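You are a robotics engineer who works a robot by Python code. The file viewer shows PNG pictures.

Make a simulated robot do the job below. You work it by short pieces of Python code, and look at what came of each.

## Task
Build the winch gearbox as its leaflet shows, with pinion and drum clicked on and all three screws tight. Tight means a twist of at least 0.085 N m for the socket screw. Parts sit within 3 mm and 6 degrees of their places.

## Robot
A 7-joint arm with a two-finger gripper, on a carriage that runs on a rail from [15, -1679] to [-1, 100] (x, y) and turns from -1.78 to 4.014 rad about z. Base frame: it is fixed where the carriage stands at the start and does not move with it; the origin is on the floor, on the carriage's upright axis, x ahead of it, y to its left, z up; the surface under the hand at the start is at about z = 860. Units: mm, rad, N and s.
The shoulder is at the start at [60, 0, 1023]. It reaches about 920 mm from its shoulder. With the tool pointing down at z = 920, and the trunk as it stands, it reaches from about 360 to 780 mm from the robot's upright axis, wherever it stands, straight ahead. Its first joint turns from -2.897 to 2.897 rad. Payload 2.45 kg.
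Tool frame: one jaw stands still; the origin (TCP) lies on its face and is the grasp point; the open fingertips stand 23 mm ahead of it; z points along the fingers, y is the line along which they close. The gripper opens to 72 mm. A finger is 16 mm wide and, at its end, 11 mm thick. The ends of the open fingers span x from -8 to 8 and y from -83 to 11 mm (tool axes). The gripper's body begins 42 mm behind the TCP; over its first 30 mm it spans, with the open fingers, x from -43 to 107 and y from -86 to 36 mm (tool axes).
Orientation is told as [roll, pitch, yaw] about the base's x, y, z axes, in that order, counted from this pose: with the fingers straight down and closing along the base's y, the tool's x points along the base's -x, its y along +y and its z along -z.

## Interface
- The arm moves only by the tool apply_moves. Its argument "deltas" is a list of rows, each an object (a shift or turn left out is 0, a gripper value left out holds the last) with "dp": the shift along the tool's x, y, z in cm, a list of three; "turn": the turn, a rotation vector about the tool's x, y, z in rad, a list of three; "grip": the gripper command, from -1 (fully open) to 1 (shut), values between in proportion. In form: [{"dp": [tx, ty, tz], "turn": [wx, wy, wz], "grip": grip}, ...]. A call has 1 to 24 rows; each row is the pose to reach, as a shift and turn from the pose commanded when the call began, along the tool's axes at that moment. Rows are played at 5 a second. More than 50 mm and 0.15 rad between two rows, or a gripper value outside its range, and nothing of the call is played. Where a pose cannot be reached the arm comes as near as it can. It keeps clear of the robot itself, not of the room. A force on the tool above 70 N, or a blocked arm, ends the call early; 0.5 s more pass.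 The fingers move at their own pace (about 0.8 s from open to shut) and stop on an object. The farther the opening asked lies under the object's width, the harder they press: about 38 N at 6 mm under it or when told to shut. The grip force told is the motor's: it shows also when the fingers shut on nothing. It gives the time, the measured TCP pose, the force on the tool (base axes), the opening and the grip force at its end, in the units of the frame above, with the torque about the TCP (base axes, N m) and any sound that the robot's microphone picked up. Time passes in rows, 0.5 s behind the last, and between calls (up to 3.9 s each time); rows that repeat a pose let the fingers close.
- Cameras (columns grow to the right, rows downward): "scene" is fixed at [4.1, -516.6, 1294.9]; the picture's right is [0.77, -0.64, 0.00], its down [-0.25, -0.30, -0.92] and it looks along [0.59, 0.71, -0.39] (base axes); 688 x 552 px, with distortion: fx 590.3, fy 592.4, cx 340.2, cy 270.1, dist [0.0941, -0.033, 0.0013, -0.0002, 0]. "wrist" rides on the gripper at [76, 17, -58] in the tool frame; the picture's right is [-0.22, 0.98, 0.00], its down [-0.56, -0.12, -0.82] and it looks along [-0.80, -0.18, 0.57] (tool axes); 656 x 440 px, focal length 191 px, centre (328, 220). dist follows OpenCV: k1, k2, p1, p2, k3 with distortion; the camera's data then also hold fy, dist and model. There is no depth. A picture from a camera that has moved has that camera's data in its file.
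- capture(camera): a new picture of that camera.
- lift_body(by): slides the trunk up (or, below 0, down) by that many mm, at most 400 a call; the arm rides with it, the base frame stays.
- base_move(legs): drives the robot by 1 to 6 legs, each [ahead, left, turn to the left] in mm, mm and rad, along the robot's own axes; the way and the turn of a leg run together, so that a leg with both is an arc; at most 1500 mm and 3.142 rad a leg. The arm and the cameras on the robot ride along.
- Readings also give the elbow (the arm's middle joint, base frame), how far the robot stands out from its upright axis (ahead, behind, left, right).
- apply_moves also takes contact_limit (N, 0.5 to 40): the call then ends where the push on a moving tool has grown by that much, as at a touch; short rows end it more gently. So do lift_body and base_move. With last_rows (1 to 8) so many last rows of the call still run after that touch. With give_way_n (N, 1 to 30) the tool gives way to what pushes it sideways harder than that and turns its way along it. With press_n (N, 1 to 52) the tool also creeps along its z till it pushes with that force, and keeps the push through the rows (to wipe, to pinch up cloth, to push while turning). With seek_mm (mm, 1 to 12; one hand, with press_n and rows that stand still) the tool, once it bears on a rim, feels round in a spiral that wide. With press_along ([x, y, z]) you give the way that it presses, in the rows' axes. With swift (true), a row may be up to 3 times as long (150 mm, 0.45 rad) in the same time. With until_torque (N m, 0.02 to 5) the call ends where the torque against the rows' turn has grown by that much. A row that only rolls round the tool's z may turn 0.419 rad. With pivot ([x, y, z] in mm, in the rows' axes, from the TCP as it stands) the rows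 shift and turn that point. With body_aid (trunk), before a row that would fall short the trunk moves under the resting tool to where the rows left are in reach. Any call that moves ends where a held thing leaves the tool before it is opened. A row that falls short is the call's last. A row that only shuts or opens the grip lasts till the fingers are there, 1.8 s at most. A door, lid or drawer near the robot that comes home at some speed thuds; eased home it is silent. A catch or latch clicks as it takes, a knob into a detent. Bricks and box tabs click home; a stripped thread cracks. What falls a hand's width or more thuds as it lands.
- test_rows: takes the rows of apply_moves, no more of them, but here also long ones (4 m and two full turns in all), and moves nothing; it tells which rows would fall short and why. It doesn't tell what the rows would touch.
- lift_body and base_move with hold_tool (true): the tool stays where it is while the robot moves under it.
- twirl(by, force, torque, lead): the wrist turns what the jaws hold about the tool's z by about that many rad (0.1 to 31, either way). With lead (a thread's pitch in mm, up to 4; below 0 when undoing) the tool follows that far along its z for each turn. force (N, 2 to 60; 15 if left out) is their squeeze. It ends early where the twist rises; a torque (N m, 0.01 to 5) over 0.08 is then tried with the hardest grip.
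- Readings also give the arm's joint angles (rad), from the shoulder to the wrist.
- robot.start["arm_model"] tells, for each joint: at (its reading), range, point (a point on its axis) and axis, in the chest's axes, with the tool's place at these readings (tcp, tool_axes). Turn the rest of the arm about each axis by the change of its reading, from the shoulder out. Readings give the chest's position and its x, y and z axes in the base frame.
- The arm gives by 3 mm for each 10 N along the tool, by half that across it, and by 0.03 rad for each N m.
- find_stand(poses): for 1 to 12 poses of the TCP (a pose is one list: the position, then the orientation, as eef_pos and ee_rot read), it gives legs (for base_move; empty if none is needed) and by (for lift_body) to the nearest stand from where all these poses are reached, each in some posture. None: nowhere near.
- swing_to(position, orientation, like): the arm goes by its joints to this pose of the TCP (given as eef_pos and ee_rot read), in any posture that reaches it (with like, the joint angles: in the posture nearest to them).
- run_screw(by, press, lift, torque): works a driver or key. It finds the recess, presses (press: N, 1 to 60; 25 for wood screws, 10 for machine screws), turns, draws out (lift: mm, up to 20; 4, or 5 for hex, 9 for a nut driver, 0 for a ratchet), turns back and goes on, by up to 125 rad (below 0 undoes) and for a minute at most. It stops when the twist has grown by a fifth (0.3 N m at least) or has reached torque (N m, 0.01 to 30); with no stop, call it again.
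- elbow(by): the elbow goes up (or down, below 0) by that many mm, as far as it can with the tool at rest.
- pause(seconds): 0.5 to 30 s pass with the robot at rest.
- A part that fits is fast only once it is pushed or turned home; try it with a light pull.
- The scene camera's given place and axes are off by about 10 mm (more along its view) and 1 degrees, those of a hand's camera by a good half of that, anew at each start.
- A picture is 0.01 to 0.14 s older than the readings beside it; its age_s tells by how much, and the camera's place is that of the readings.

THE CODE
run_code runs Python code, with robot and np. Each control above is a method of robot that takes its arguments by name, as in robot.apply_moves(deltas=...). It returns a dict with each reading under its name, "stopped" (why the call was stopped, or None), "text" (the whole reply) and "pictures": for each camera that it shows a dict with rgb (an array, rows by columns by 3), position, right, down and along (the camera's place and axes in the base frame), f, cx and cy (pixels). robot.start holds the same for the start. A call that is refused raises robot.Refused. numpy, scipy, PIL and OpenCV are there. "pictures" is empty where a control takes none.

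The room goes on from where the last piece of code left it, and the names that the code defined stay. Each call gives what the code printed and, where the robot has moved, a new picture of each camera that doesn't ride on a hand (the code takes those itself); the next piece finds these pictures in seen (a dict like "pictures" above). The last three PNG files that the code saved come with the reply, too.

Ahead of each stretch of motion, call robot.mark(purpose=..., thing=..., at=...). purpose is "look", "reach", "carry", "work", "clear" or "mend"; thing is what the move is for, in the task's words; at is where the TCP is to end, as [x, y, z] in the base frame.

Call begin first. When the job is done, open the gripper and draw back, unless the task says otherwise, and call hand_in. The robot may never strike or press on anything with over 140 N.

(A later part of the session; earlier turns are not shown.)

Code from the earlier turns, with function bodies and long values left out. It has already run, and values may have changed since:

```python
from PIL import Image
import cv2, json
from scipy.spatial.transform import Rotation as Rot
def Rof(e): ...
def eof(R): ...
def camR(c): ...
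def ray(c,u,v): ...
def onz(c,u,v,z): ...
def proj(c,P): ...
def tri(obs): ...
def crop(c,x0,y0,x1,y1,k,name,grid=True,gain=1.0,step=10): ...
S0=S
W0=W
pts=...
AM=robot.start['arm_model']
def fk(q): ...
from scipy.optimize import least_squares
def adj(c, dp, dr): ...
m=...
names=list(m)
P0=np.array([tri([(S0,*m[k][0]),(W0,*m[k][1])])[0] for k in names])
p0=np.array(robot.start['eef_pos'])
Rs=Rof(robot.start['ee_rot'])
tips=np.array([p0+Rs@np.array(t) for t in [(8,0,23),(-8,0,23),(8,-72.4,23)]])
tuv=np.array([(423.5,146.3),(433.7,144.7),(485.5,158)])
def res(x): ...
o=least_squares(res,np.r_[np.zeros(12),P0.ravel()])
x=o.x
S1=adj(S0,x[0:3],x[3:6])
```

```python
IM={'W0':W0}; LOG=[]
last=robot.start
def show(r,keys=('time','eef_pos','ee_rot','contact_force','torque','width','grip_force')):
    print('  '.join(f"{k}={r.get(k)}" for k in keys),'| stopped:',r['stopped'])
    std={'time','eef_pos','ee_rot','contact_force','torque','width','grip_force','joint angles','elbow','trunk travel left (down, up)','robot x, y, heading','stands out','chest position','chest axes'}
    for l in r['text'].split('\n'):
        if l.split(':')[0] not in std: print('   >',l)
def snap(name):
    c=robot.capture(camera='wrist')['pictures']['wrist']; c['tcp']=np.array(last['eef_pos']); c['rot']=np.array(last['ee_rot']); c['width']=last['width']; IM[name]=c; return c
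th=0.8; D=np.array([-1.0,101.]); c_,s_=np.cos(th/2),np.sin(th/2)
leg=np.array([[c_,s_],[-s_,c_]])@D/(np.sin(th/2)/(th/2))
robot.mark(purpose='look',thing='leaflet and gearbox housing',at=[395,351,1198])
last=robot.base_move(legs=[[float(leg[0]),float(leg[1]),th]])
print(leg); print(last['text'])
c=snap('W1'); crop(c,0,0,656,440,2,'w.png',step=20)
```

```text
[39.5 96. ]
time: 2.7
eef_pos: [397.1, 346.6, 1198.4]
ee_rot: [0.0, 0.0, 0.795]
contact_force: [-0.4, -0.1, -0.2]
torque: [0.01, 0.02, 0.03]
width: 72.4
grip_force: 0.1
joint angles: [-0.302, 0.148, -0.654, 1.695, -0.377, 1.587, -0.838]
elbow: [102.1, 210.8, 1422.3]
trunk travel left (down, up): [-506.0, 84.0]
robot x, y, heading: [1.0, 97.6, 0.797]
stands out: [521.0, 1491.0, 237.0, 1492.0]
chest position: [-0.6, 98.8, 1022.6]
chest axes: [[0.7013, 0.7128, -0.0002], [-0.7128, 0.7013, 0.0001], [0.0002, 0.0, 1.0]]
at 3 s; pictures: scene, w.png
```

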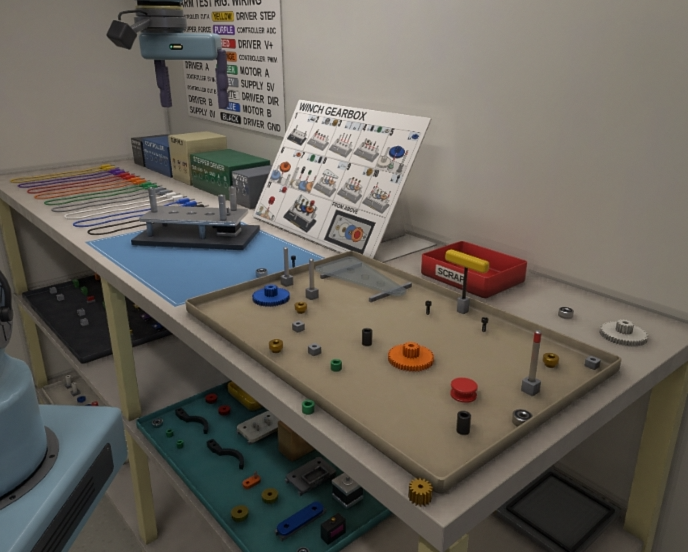

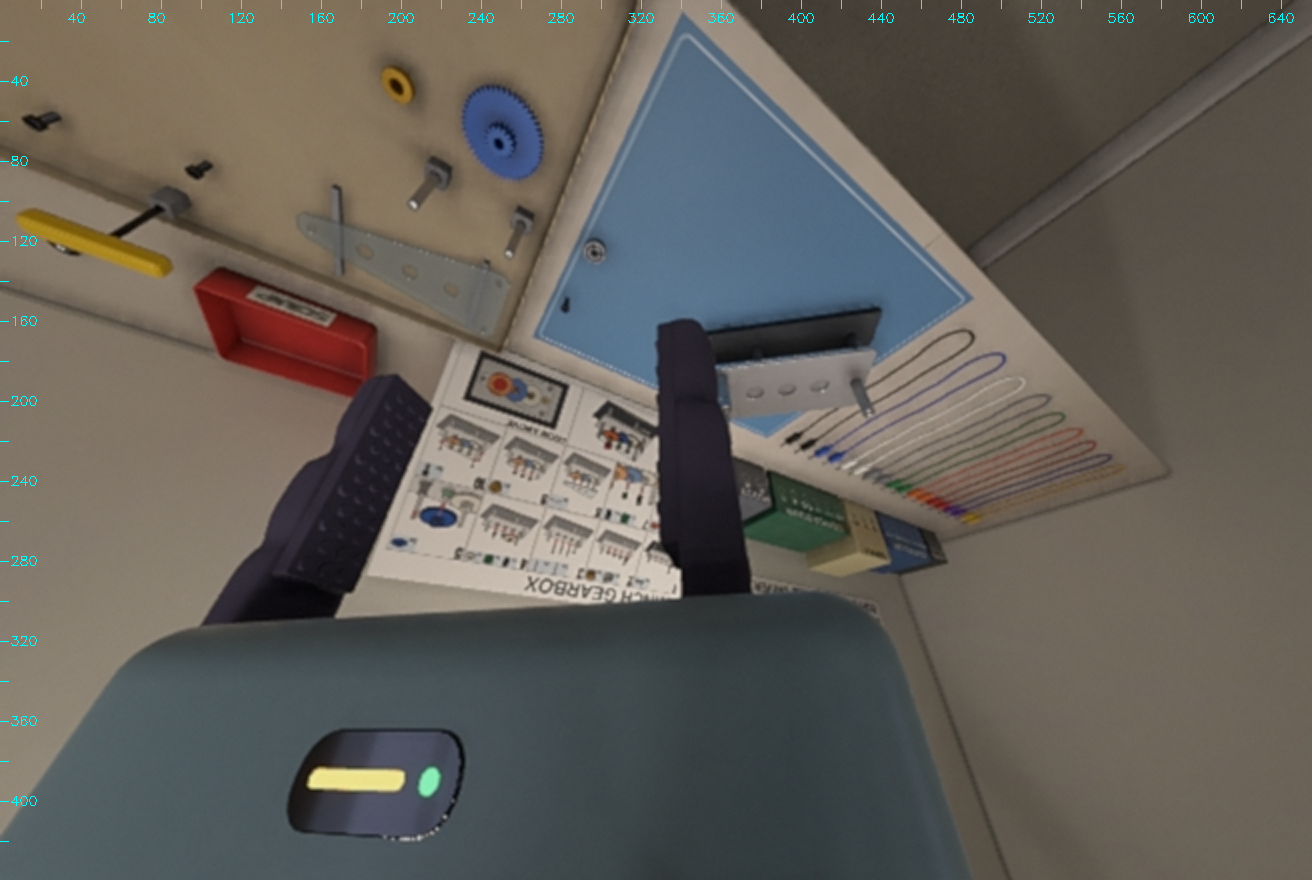

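```python
W1=IM['W1']
TR=tri([(S1,431,118),(W1,183,287),(W0,550,280)]); print(TR)
print(tri([(S1,323.5,235),(W1,278,213),(W0,609,166)])) 
print('post1 top',tri([(S1,151.5,188),(W1,434,205)]))
for a,b in (((173,211.5),(410,192.3)),((191,212),(393.3,193.7)),((209,213),(377,195.3))): print(tri([(S1,*a),(W1,*b)]))
print('brg1',tri([(S1,261,270),(W1,297,125.5)]))
print('BL',onz(S1,254,217,869),'BR',onz(W1,228,170,869))
def wcam(p,e):
    R=Rof(e); Rt=Rof(W0e); 
    return {'position':np.array(p)+R@camT,'right':R@camA[:,0],'down':R@camA[:,1],'along':R@camA[:,2],'f':190.6,'cx':328.,'cy':220.}
W0e=robot.start['ee_rot']
camA=Rof(W0e).T@camR(W0); camT=Rof(W0e).T@(W0['position']-np.array(robot.start['eef_pos']))
print(camT, Rof(last['ee_rot']).T@(W1['position']-np.array(last['eef_pos'])))
with np.printoptions(precision=4): print(camA, Rof(last['ee_rot']).T@camR(W1))
crop(W1,330,130,470,230,9,'a.png',gain=1.3)
```

```text
(array([ 871.9,  268.5, 1129.7]), [[-2.6, -2.7], [1.1, -1.4], [-4.7, -0.1]])
(array([762.3, 427.6, 911.3]), [[7.4, -16.1], [4.6, -4.9], [-7.4, -7.9]])
post1 top (array([490.8, 702.3, 967.1]), [[-2.1, 0.1], [-2.0, 0.6]])
(array([521.3, 675.5, 915.7]), [[-1.6, 0.3], [-1.3, 0.6]])
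(array([547.1, 642.6, 917. ]), [[-1.4, 0.4], [-1.0, 0.6]])
(array([574.1, 612.2, 916.7]), [[-1.0, 0.4], [-0.7, 0.5]])
brg1 (array([541.9, 363.6, 871.6]), [[-0.9, 0.5], [-0.7, 0.7]])
BL [717.1 662.1 869. ] BR [743.6 265.7 869. ]
[ 75.6  16.9 -58.8] [ 77.3  18.6 -56.6]
[[-0.2176 -0.5603 -0.7992]
 [ 0.976  -0.1228 -0.1797]
 [ 0.0025 -0.8191  0.5736]] [[-0.2204 -0.5601 -0.7986]
 [ 0.9754 -0.1264 -0.1806]
 [ 0.0002 -0.8187  0.5742]]
at 3 s; pictures: a.png
```

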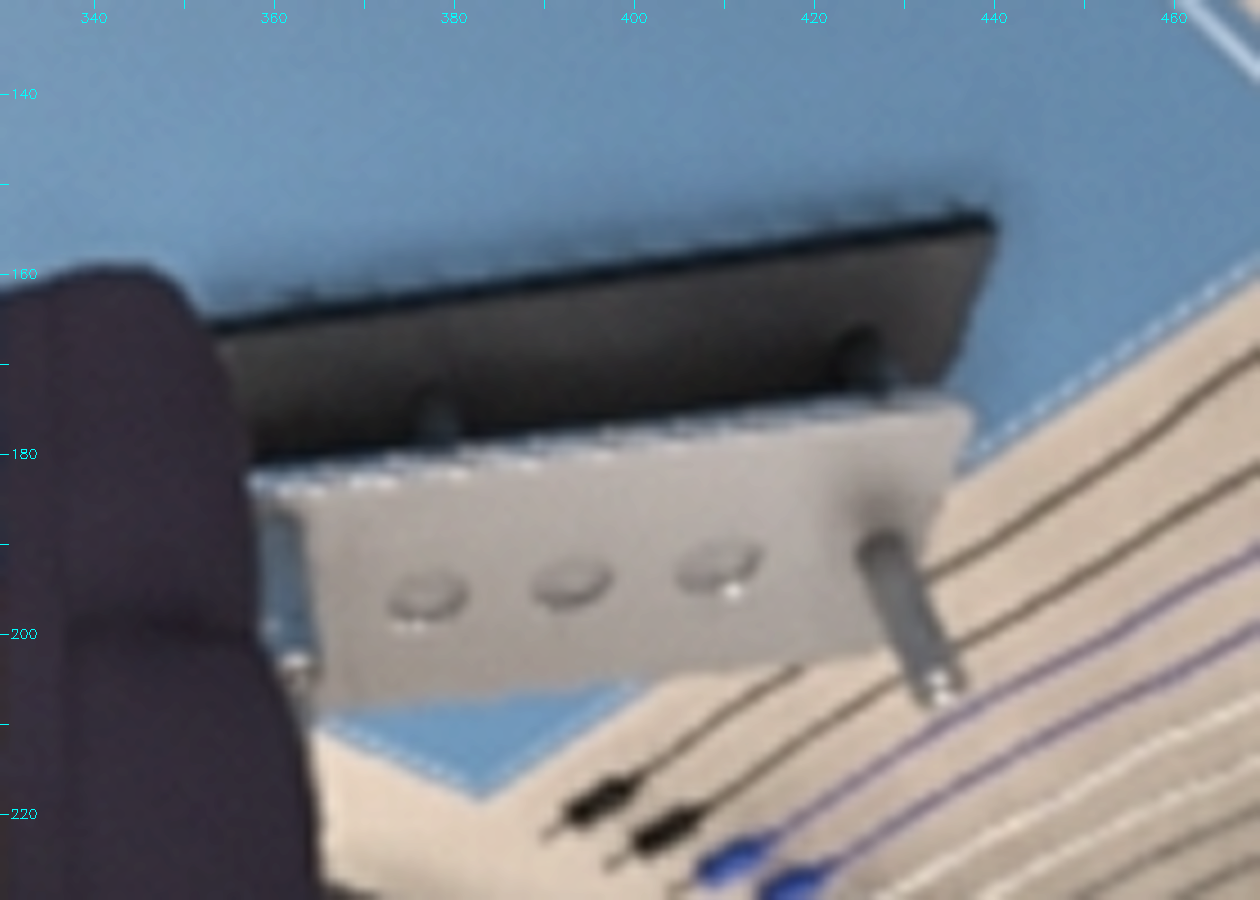

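```python
from scipy.spatial.transform import Slerp
CMD=[np.array(last['eef_pos']),Rof(last['ee_rot'])]
def sync(): 
    CMD[0]=np.array(last['eef_pos']);CMD[1]=Rof(last['ee_rot'])
def gw(w): return float(np.clip(1-2*w/72.4,-1,1))
def toR(e): 
    e=np.array(e,float); return e if e.shape==(3,3) else Rof(e)
def plan(wps,vmax=42,wmax=0.13,rnd=35,end=0.35):
    """wps: [(pos, rot or None)], corners rounded, eased ends"""
    P=[CMD[0].copy()];Rr=[CMD[1].copy()]
    for p,e in wps: P.append(np.array(p,float));Rr.append(Rr[-1] if e is None else toR(e))
    cost=[max(np.linalg.norm(P[i+1]-P[i])/vmax,np.linalg.norm(Rot.from_matrix(Rr[i].T@Rr[i+1]).as_rotvec())/wmax,1e-3) for i in range(len(P)-1)]
    T=np.r_[0,np.cumsum(cost)]; sl=Slerp(T,Rot.from_matrix(np.array(Rr))); P=np.array(P)
    def pos(t):
        for i in range(1,len(P)-1):
            a=min(rnd/vmax,cost[i-1]*.45,cost[i]*.45)
            if abs(t-T[i])<a:
                u=(t-T[i]+a)/(2*a);A=P[i]+(P[i-1]-P[i])*a/cost[i-1];B=P[i]+(P[i+1]-P[i])*a/cost[i]
                return (1-u)**2*A+2*u*(1-u)*P[i]+u*u*B
        return np.array([np.interp(t,T,P[:,k]) for k in range(3)])
    n=1
    while True:
        v=np.ones(n); 
        if n>=2: v[0]=0.5; v[-1]=end
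        if n>=4: v[-2]=0.75; v[1]=0.85
        if v.sum()>=T[-1]: break
        n+=1
    ts=np.minimum(np.cumsum(v)/v.sum()*T[-1],T[-1])
    return [(pos(t),sl(t).as_matrix()) for t in ts]
def rows_of(ps,grips=None):
    rows=[]
    for i,(p,R) in enumerate(ps):
        r={'dp':(CMD[1].T@(p-CMD[0])/10).tolist(),'turn':Rot.from_matrix(CMD[1].T@R).as_rotvec().tolist()}
        if grips is not None and grips[i] is not None: r['grip']=grips[i]
        rows.append(r)
    return rows
def play(ps,grips=None,quiet=False,**kw):
    global last
    if grips is None: grips=[None]*len(ps)
    nch=int(np.ceil(len(ps)/24)); sz=int(np.ceil(len(ps)/nch))
    for i in range(0,len(ps),sz):
        last=robot.apply_moves(deltas=rows_of(ps[i:i+sz],grips[i:i+sz]),**kw)
        tgt=ps[i:i+sz][-1]
        if last['stopped'] or 'press_n' in kw or 'give_way_n' in kw: sync()
        else: CMD[0],CMD[1]=tgt[0].copy(),tgt[1].copy()
        LOG.append((CMD[0].copy(),CMD[1].copy(),{k:v for k,v in last.items() if k!='pictures'}))
        if last['stopped']: break
    if not quiet: show(last); print('   cmd',CMD[0],'meas-cmd',np.array(last['eef_pos'])-CMD[0])
    return last
def go(wps,w=None,gfrom=0,vmax=42,wmax=0.13,rnd=35,**kw):
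    ps=plan(wps,vmax,wmax,rnd); g=[None if (w is None or i<gfrom*len(ps)) else gw(w) for i in range(len(ps))]
    return play(ps,g,**kw)
def test(wps):
    ps=[(np.array(p,float),toR(e)) for p,e in wps]; r=robot.test_rows(deltas=rows_of(ps)); print(r['text']); return r
def snap(name):
    c=robot.capture(camera='wrist')['pictures']['wrist']; c['tcp']=np.array(last['eef_pos']); c['rot']=np.array(last['ee_rot']); c['width']=last['width']
    c['cmd']=(CMD[0].copy(),CMD[1].copy()); c['q']=last['joint angles']; IM[name]=c; return c
def tcp_for_cam(pc,e): return np.array(pc)-Rof(e)@np.array([76,17,-58.])
eA=[0,-0.35,0.25]
pA=tcp_for_cam([660,385,1092],eA); pB=tcp_for_cam([648,520,1092],eA); print(pA,pB)
test([(pA,eA),(pB,eA)])
LF=np.array([[717,662,869],[750,275,869],[872,268,1130],[839,655,1130.]])
print(proj(wcam(pA,eA),LF),proj(wcam(pB,eA),LF))
```

```text
[ 752.6  391.1 1063.6] [ 740.6  526.1 1063.6]
would fall short: row 2 (row 2: the arm is stretched; short by 89.0 mm and 0.0 rad; no clear posture reaches the last pose from here; it does with the tool turned by [0.122, -0.506, 0.0] rad about the base axes; with body_aid the robot looks for a place from which the rows are in reach)
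[[703.5 -95.1]
 [150.6 -33. ]
 [202.9 321.3]
 [610.  292.5]] [[502.1 -71.3]
 [-25.7 -12.2]
 [ 69.9 330.6]
 [463.3 302.8]]
at 3 s; pictures: scene
```

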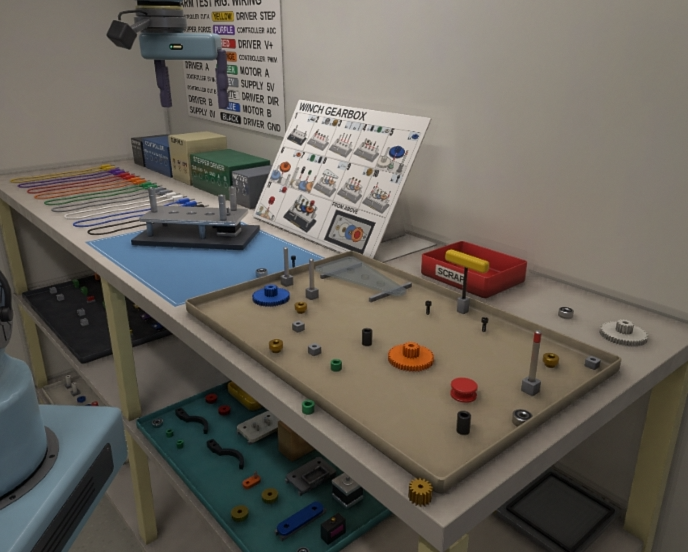

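```python
def wc(q): T=fk(q); return T[:3,3]-181.6*T[:3,2]
for q4 in (0.035,0.2,0.3,0.4,0.5,0.6,0.8,1.0): 
    q=list(AM['at']); q[3]=q4; print(q4,np.linalg.norm(wc(q)-[60,0,0]))
for p in ([521,675,945],[574,612,945],[491,702,990],[630,605,990],[630,605,1070],[491,702,1070]):
    print(p,end=' '); test([(p,[0,0,0.8])])
```

```text
0.035 731.2636729196324
0.2 734.0722154344649
0.3 733.3738576513927
0.4 730.8650717431026
0.5 726.5523625407209
0.6 720.4469197377584
0.8 702.9259113978623
1.0 678.4844933295461
[521, 675, 945] every row is in reach
[574, 612, 945] every row is in reach
[491, 702, 990] every row is in reach
[630, 605, 990] would fall short: row 1 (row 1: the arm is stretched; short by 42.0 mm and 0.0 rad; no clear posture reaches the last pose from here; it does with the tool turned by [0.367, -0.367, 0.0] rad about the base axes; with body_aid the robot looks for a place from which the rows are in reach)
[630, 605, 1070] would fall short: row 1 (row 1: the arm is stretched; short by 63.0 mm and 0.0 rad; no clear posture reaches the last pose from here; with body_aid the robot looks for a place from which the rows are in reach)
[491, 702, 1070] would fall short: row 1 (row 1: the arm is stretched; short by 28.0 mm and 0.0 rad; no clear posture reaches the last pose from here; it does with the tool turned by [0.367, -0.367, 0.0] rad about the base axes; with body_aid the robot looks for a place from which the rows are in reach)
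at 3 s; pictures: scene
```

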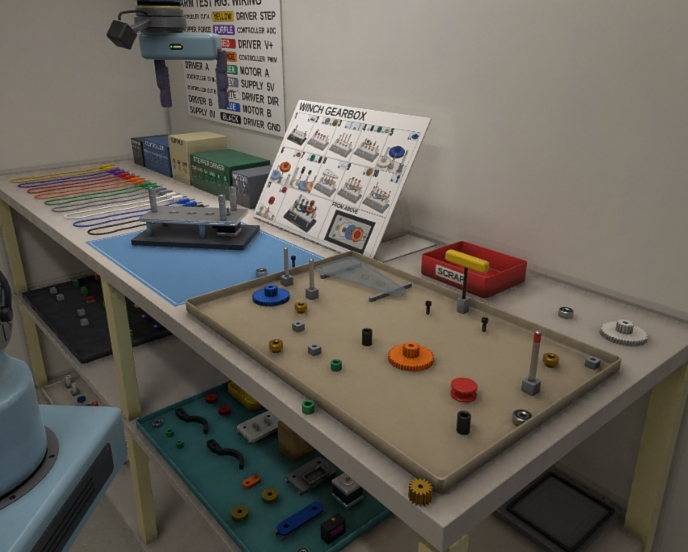

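```python
robot.mark(purpose='look',thing='leaflet',at=[745,395,1085])
last=robot.lift_body(by=80,hold_tool=True); print(last['text']); sync()
eA=[0,-0.5,0.2]; eB=[0,-0.55,0.3]
pA=tcp_for_cam([655,385,1090],eA); pB=tcp_for_cam([635,500,1085],eB); print(pA,pB)
r=test([(pA,eA),(pB,eB)])
print(proj(wcam(pA,eA),LF),proj(wcam(pB,eB),LF))
```

```text
time: 4.6
eef_pos: [397.5, 346.3, 1197.9]
ee_rot: [0.0, 0.0, 0.795]
contact_force: [0.4, -0.4, -0.1]
torque: [0.03, 0.0, 0.0]
width: 72.4
grip_force: 0.0
joint angles: [-0.286, 0.204, -0.649, 1.88, -0.225, 1.299, -0.778]
elbow: [112.8, 226.6, 1491.5]
trunk travel left (down, up): [-586.0, 4.0]
robot x, y, heading: [1.1, 97.7, 0.797]
stands out: [521.0, 1492.0, 237.0, 1491.0]
chest position: [-0.8, 98.5, 1101.3]
chest axes: [[0.701, 0.7131, 0.0], [-0.7131, 0.701, 0.0], [0.0, 0.0, 1.0]]
[ 751.   387.1 1075.5] [ 730.9  511.9 1075.3]
every row is in reach
[[ 844.8 -269.7]
 [ 115.9  -94.6]
 [ 224.3  290.2]
 [ 611.3  255.3]] [[ 536.8 -149.5]
 [-152.  -117.8]
 [  94.5  301.6]
 [ 447.1  259.4]]
at 5 s; pictures: scene
```

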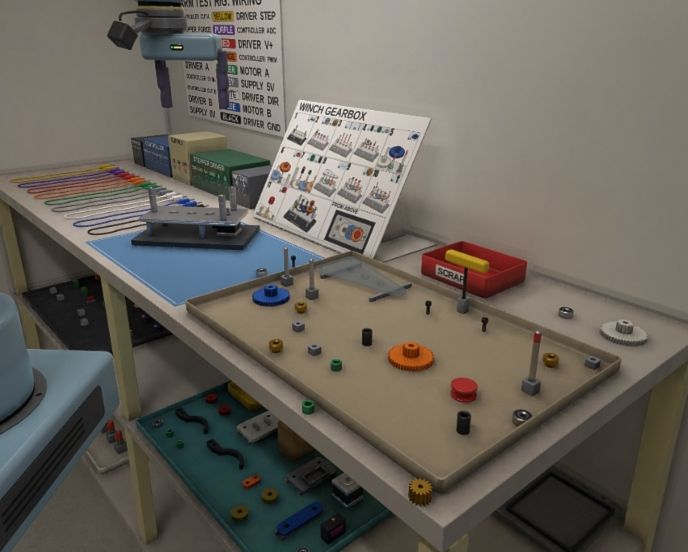

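```python
eA=[0,-0.45,0.2]; pA=tcp_for_cam([655,410,1080],eA); print(pA); test([(pA,eA)])
robot.mark(purpose='look',thing='leaflet',at=pA.tolist())
go([(pA,eA)])
c=snap('LA'); crop(c,0,0,656,440,2,'w.png',step=20)
def rect(c,name,quad=LF,k=4):
    uv=proj(c,quad).astype(np.float32); Wd,Hd=390*k,290*k
    M=cv2.getPerspectiveTransform(uv,np.float32([[40,Hd-40],[Wd-40,Hd-40],[Wd-40,40],[40,40]]))
    Image.fromarray(cv2.warpPerspective(c['rgb'],M,(Wd,Hd),flags=cv2.INTER_CUBIC)).save(name)
rect(c,'l.png')
```

```text
[ 750.2  411.9 1060.8]
every row is in reach
time=7.2  eef_pos=[750.6, 411.5, 1059.2]  ee_rot=[-0.001, -0.452, 0.201]  contact_force=[-0.7, 0.8, -0.8]  torque=[0.01, 0.04, 0.03]  width=72.4  grip_force=0.1 | stopped: None
   > joints allow a turn about the tool's z of: [3.665, -3.142]
   cmd [ 750.2  411.9 1060.8] meas-cmd [ 0.4 -0.4 -1.6]
at 7 s; pictures: scene, w.png, l.png
```

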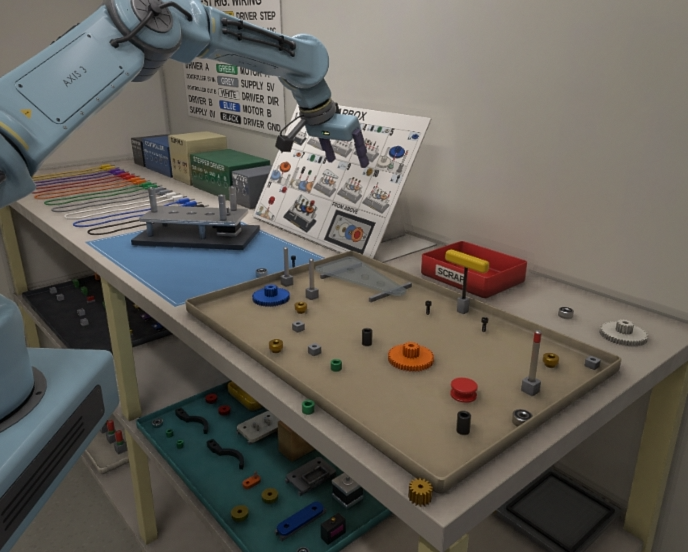

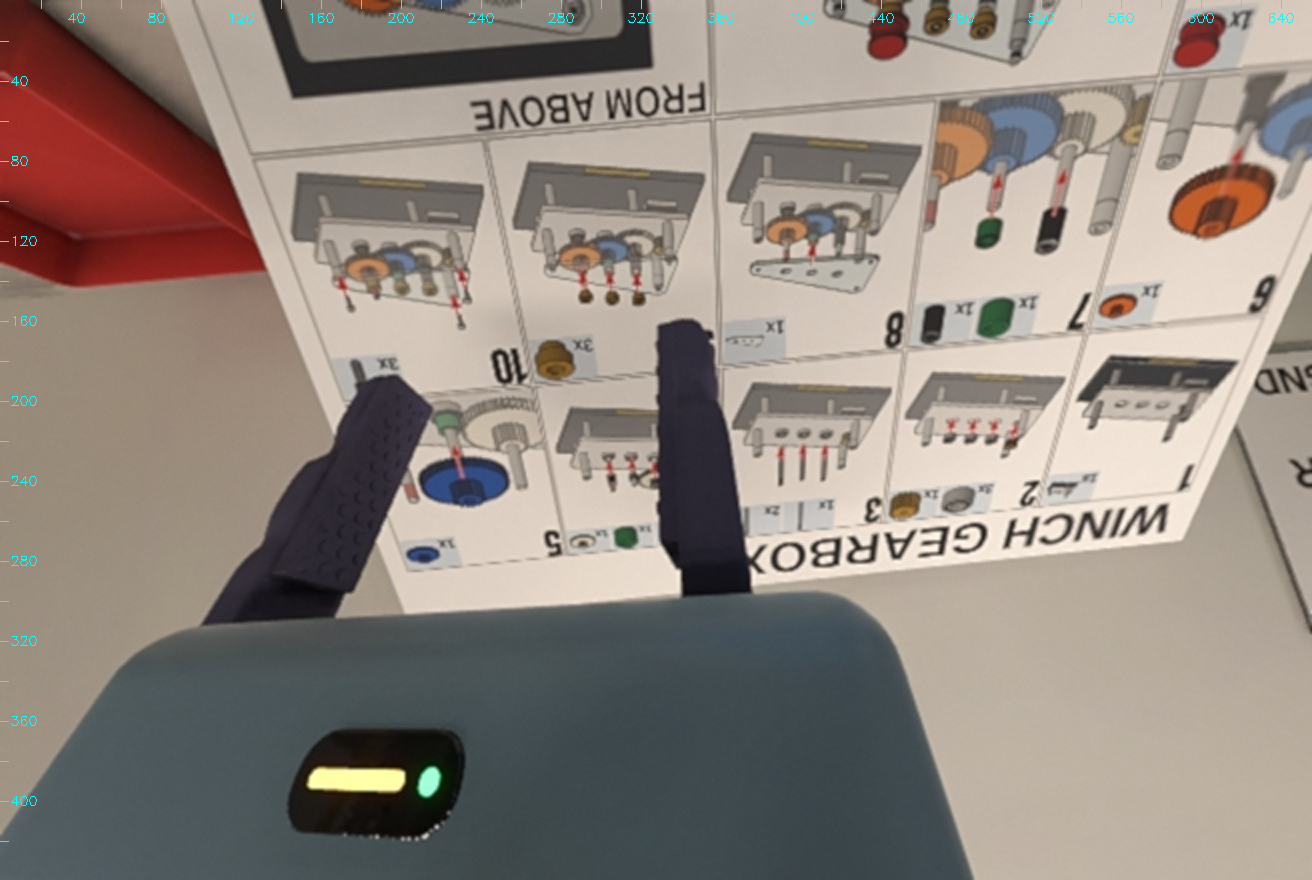

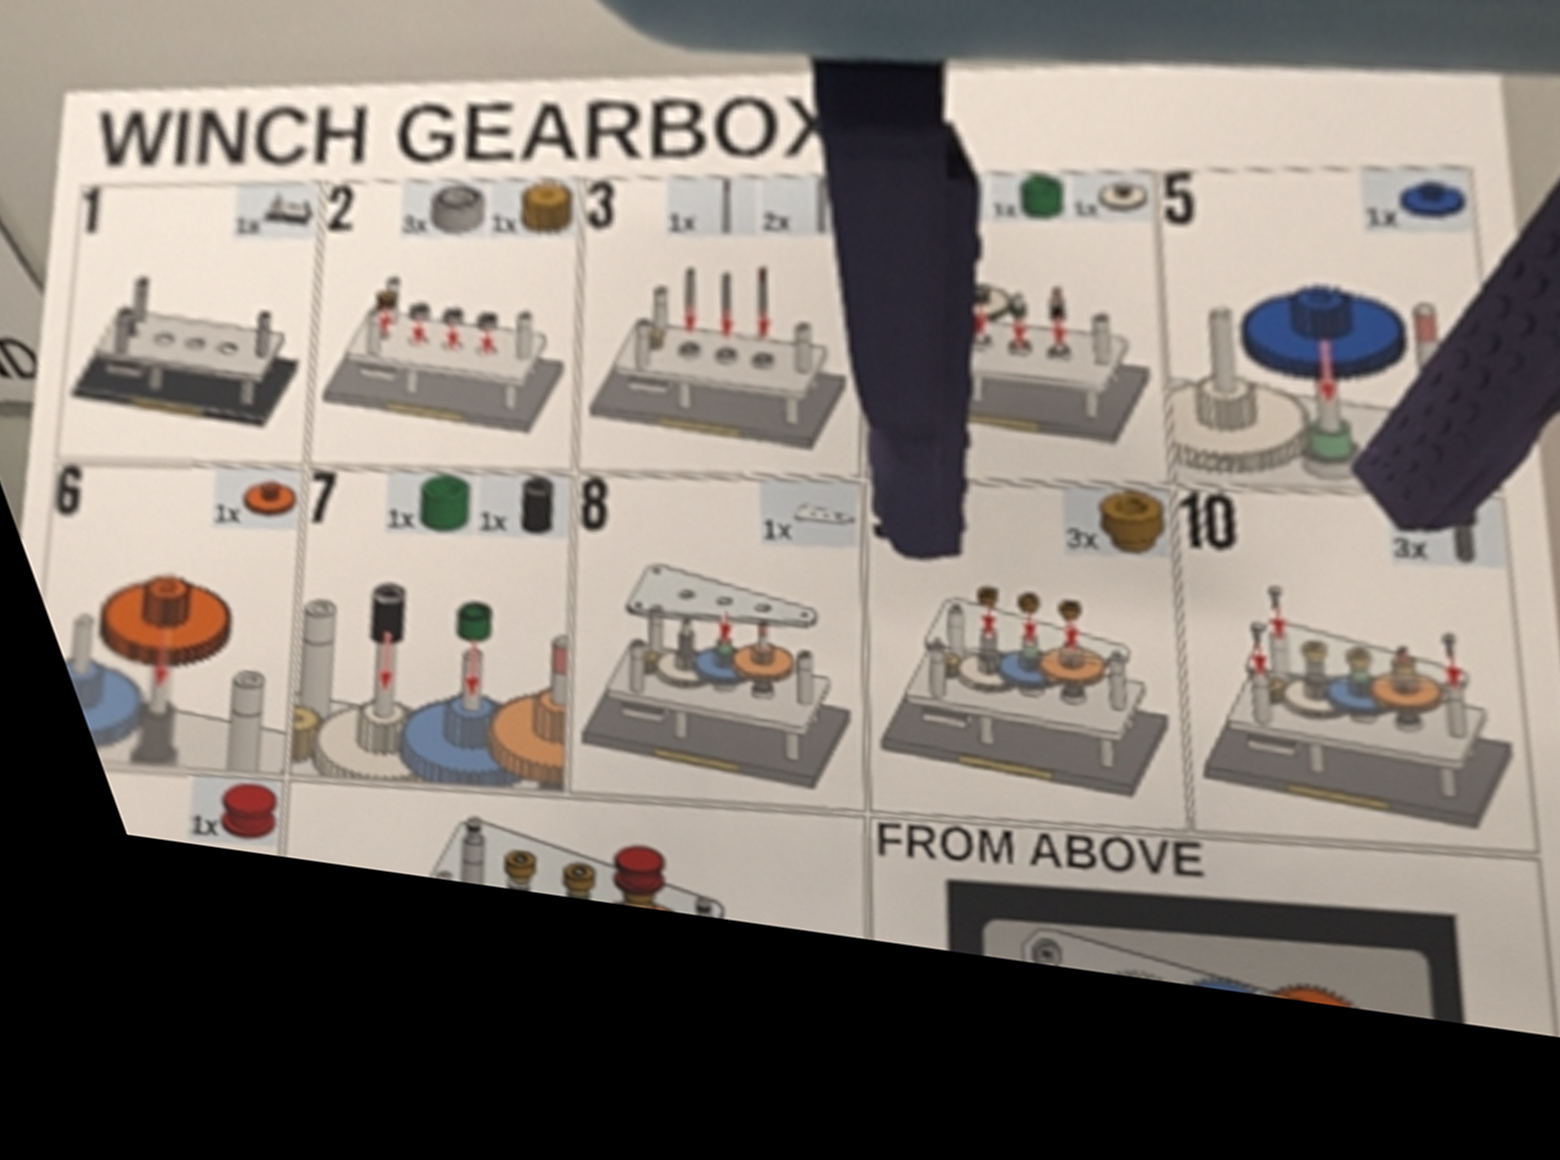

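```python
e1=[0,-0.2,0.4]; p1=[640,530,1035]; e2=[0,0,0.72]; p2=[535,632,1015]
test([(p1,e1),(p2,e2)])
robot.mark(purpose='look',thing='gearbox housing',at=p2)
go([(p1,e1)]); c=snap('H1'); crop(c,0,0,656,440,2,'a.png',step=20)
go([(p2,e2)]); c=snap('H2'); crop(c,0,0,656,440,2,'b.png',step=20)
```

```text
every row is in reach
time=8.7  eef_pos=[639.9, 528.6, 1035.7]  ee_rot=[0.0, -0.197, 0.398]  contact_force=[-0.7, 0.5, 0.2]  torque=[0.03, 0.0, -0.02]  width=72.4  grip_force=0.1 | stopped: None
   > joints allow a turn about the tool's z of: [3.84, -2.967]
   cmd [ 640.  530. 1035.] meas-cmd [-0.1 -1.4  0.7]
time=10.4  eef_pos=[534.3, 631.7, 1015.1]  ee_rot=[-0.002, 0.004, 0.716]  contact_force=[0.8, 0.4, 0.1]  torque=[0.01, -0.01, -0.02]  width=72.4  grip_force=0.0 | stopped: None
   > joints allow a turn about the tool's z of: [4.189, -2.618]
   cmd [ 535.  632. 1015.] meas-cmd [-0.7 -0.3  0.1]
at 10 s; pictures: scene, a.png, b.png
```

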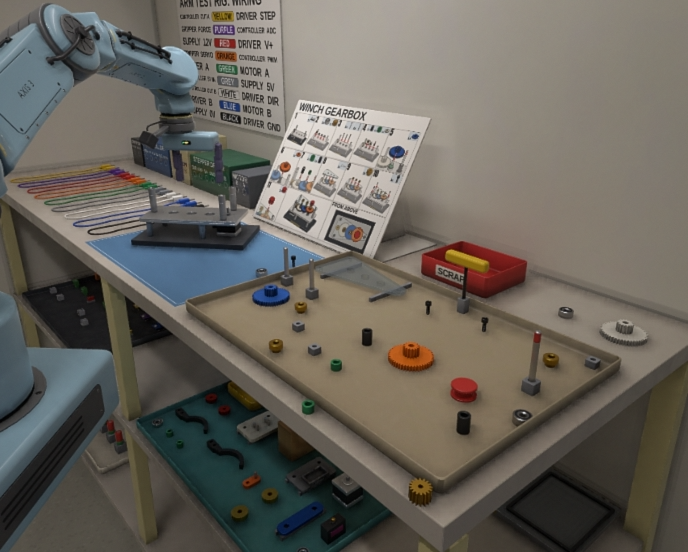

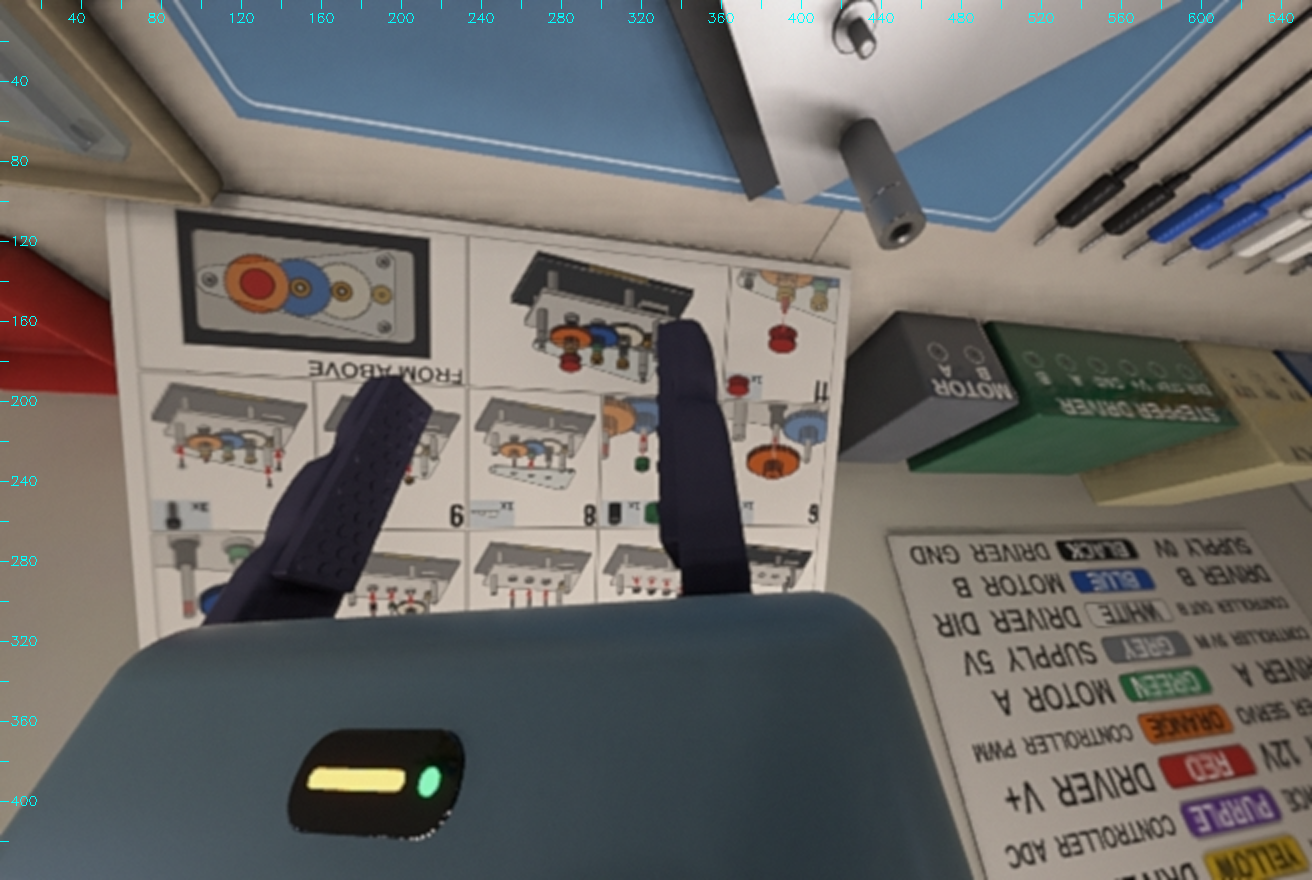

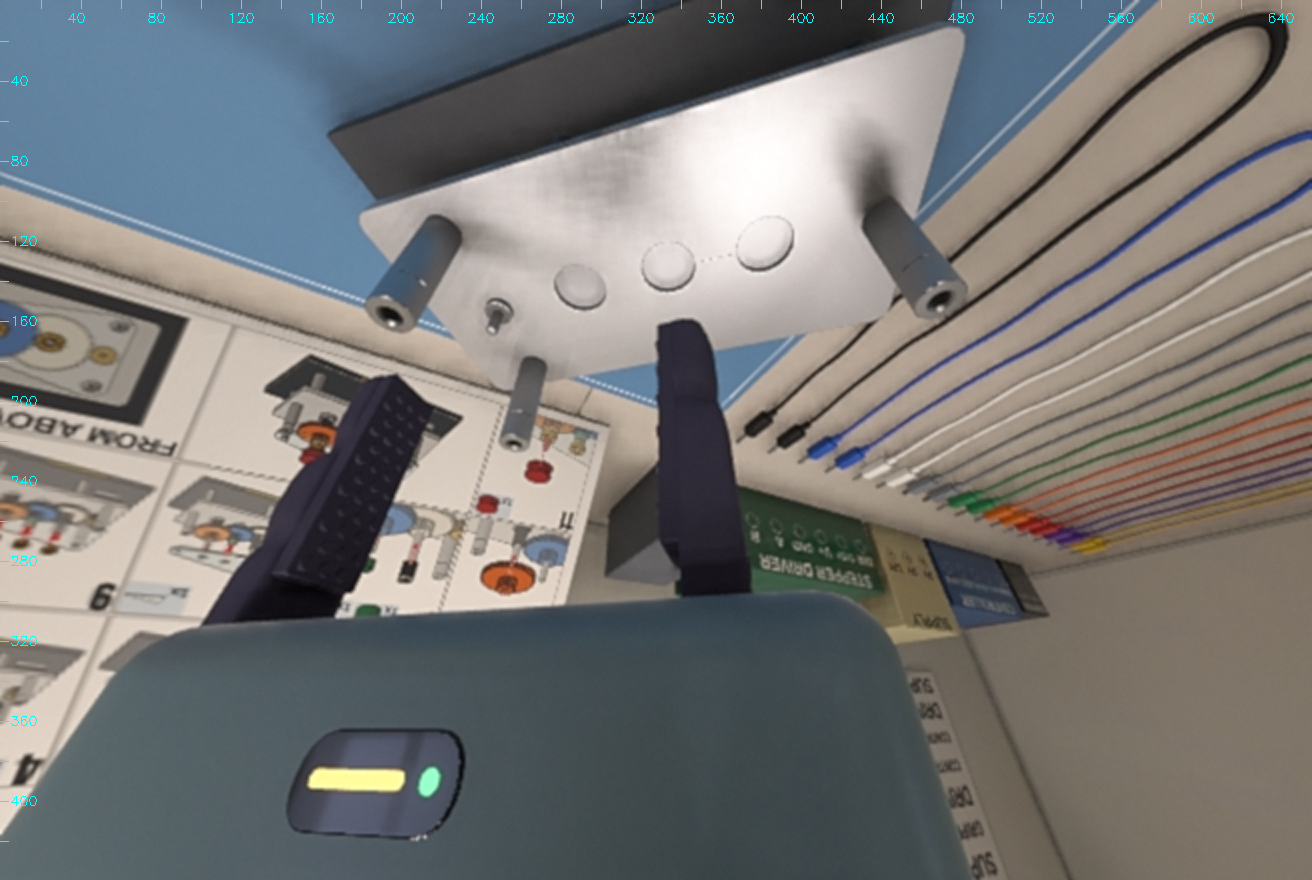

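```python
H1,H2=IM['H1'],IM['H2']
crop(H2,170,90,330,235,8,'a.png')
crop(H2,310,80,490,175,8,'b.png')
crop(H1,360,0,500,135,8,'c.png')
for k,c in IM.items():
    if 'tcp' in c:
        R=Rof(c['rot']); 
        with np.printoptions(precision=2): print(k,R.T@(c['position']-c['tcp']), Rot.from_matrix((R.T@camR(c))@camA.T).as_rotvec()*1000)
```

```text
W1 [ 77.32  18.56 -56.6 ] [-2.42  0.17  2.89]
LA [ 76.37  17.48 -59.33] [-5.14  2.23  0.07]
H1 [ 75.1   17.76 -58.33] [-4.23 -1.74  0.01]
H2 [ 74.87  17.24 -57.94] [-3.04 -1.56 -1.75]
at 10 s; pictures: a.png, b.png, c.png
```

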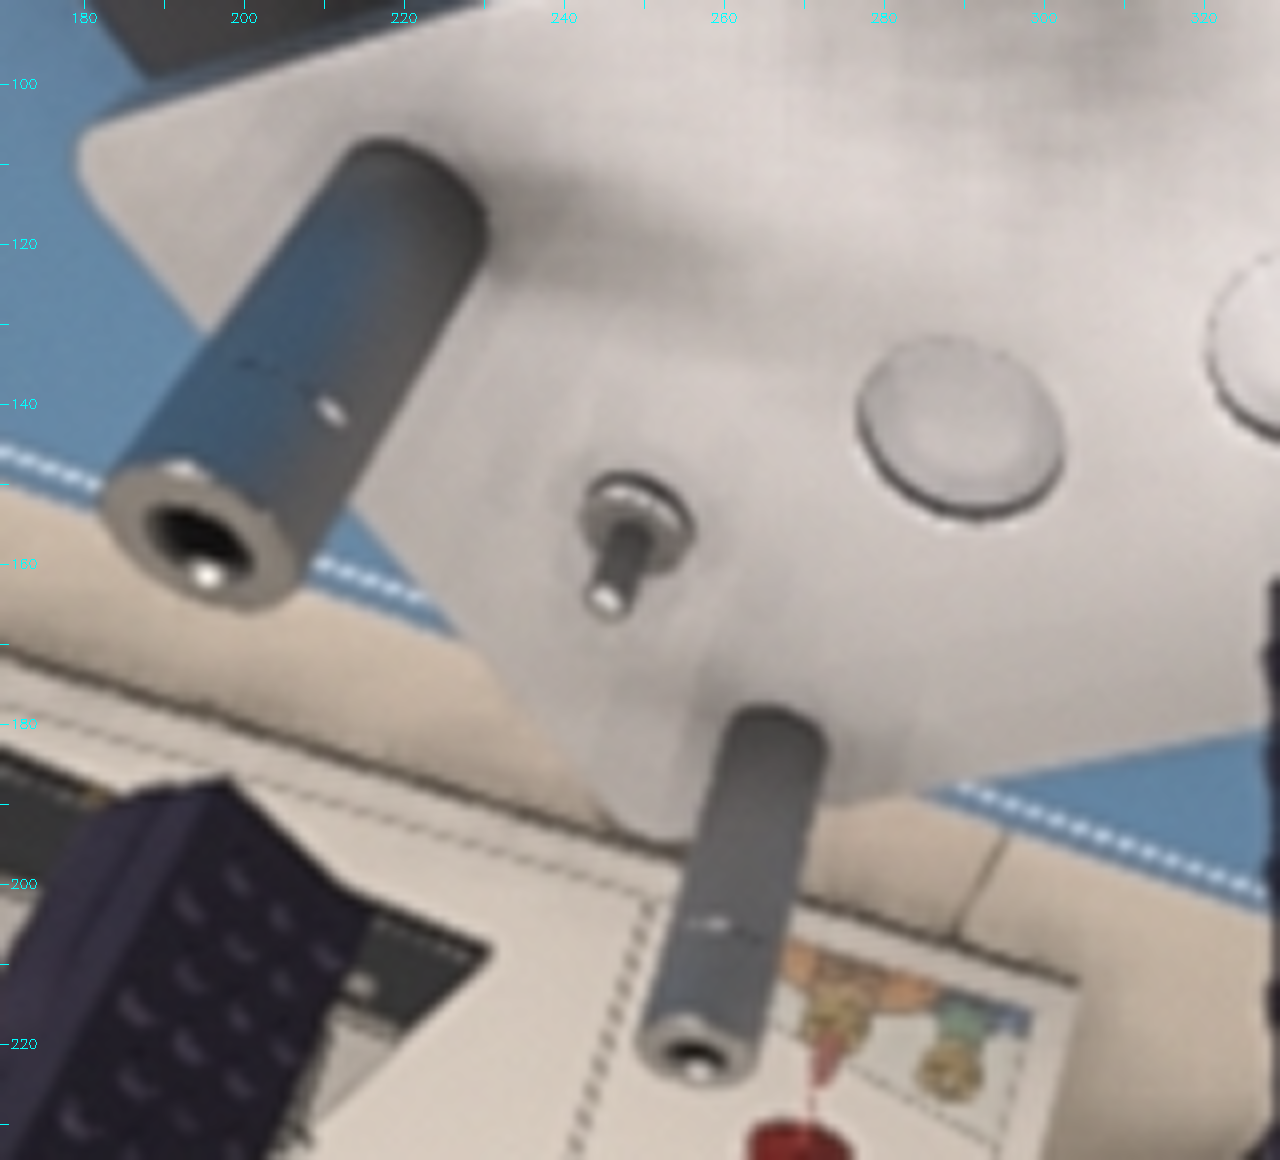

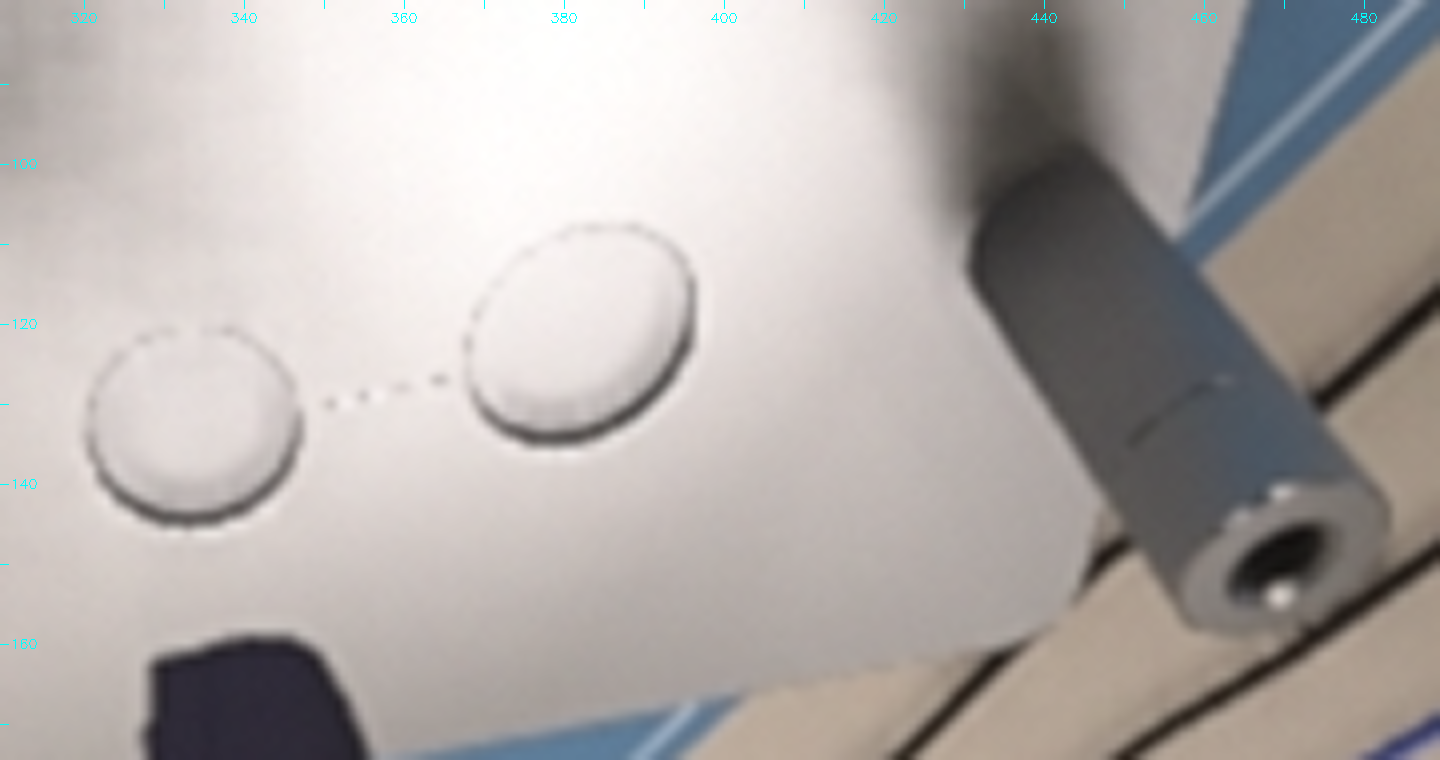

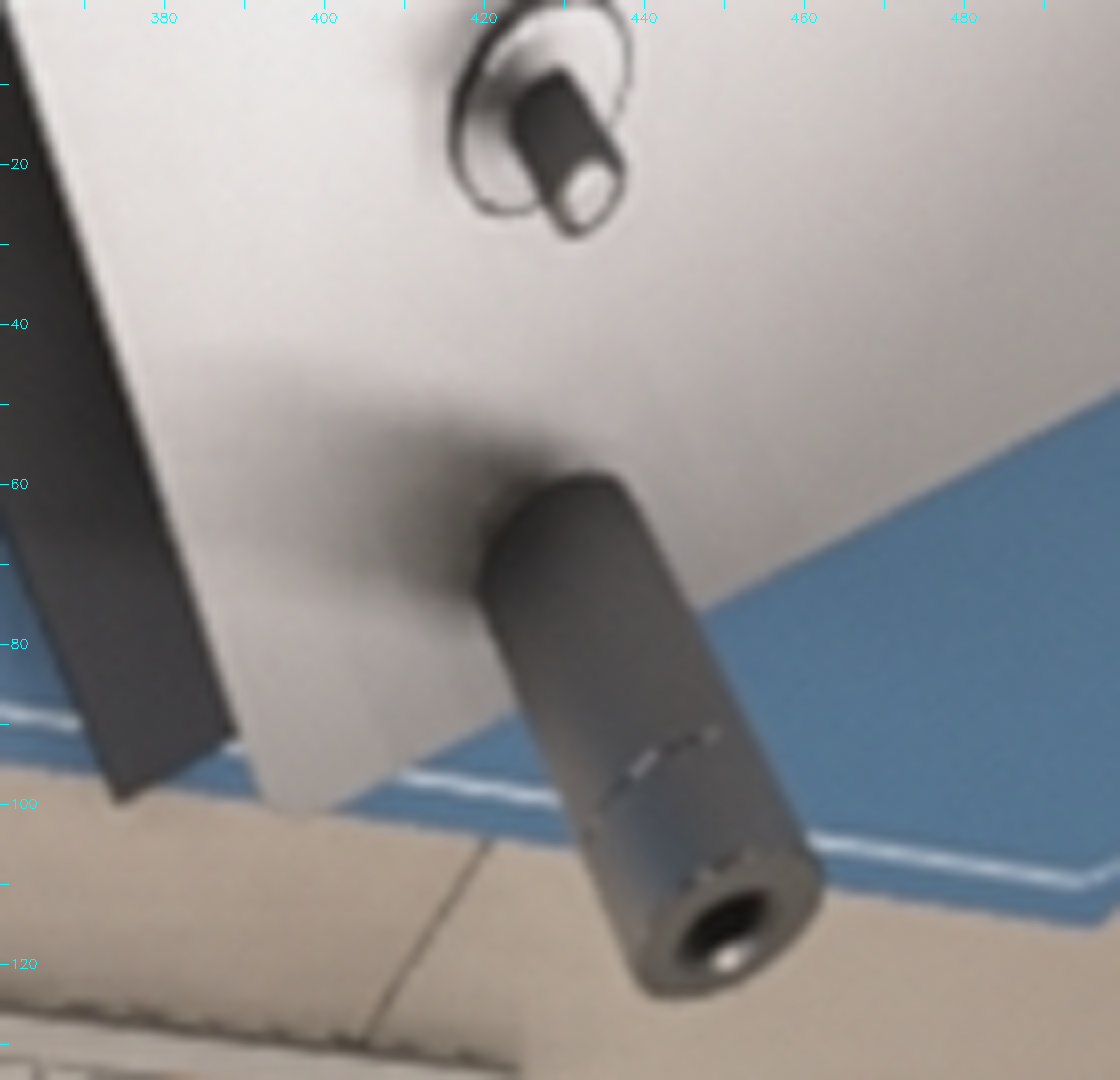

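```python
a_=np.radians(12.65); t_=np.radians(55)
NR=np.array([[-np.sin(a_),np.cos(a_),0],[-np.cos(t_)*np.cos(a_),-np.cos(t_)*np.sin(a_),-np.sin(t_)],[-np.sin(t_)*np.cos(a_),-np.sin(t_)*np.sin(a_),np.cos(t_)]]).T
NT=np.array([76.1,17.1,-58.])
def toolcam(T,R): return {'position':T,'right':R[:,0],'down':R[:,1],'along':R[:,2],'f':190.6,'cx':328.,'cy':220.}
tc=toolcam(NT,NR)
for p in [(8,0,23),(-8,0,23),(8,11,23),(8,-72.4,23),(-8,-72.4,23),(8,-83.4,23),(8,-72.4,-23),(-8,-72.4,-23),(8,0,-23)]: print(p,proj(tc,np.array(p)))
st=np.median([IM[k]['rgb'] for k in ('LA','H1','W1')],0).astype(np.uint8)
crop(IM['LA'],95,175,235,320,8,'a.png',gain=2.2)
crop(IM['W1'],300,150,400,310,8,'b.png',gain=2.2)
crop(IM['W0'],95,175,235,320,8,'c.png',gain=2.0)
```

```text
(8, 0, 23) [[324.8 172.2]]
(-8, 0, 23) [[330.8 192. ]]
(8, 11, 23) [[344.7 168.7]]
(8, -72.4, 23) [[210.  192.3]]
(-8, -72.4, 23) [[226.8 208.2]]
(8, -83.4, 23) [[194.7 195. ]]
(8, -72.4, -23) [[175.6 263.5]]
(-8, -72.4, -23) [[200.9 274.7]]
(8, 0, -23) [[323.6 248.5]]
at 10 s; pictures: a.png, b.png, c.png
```

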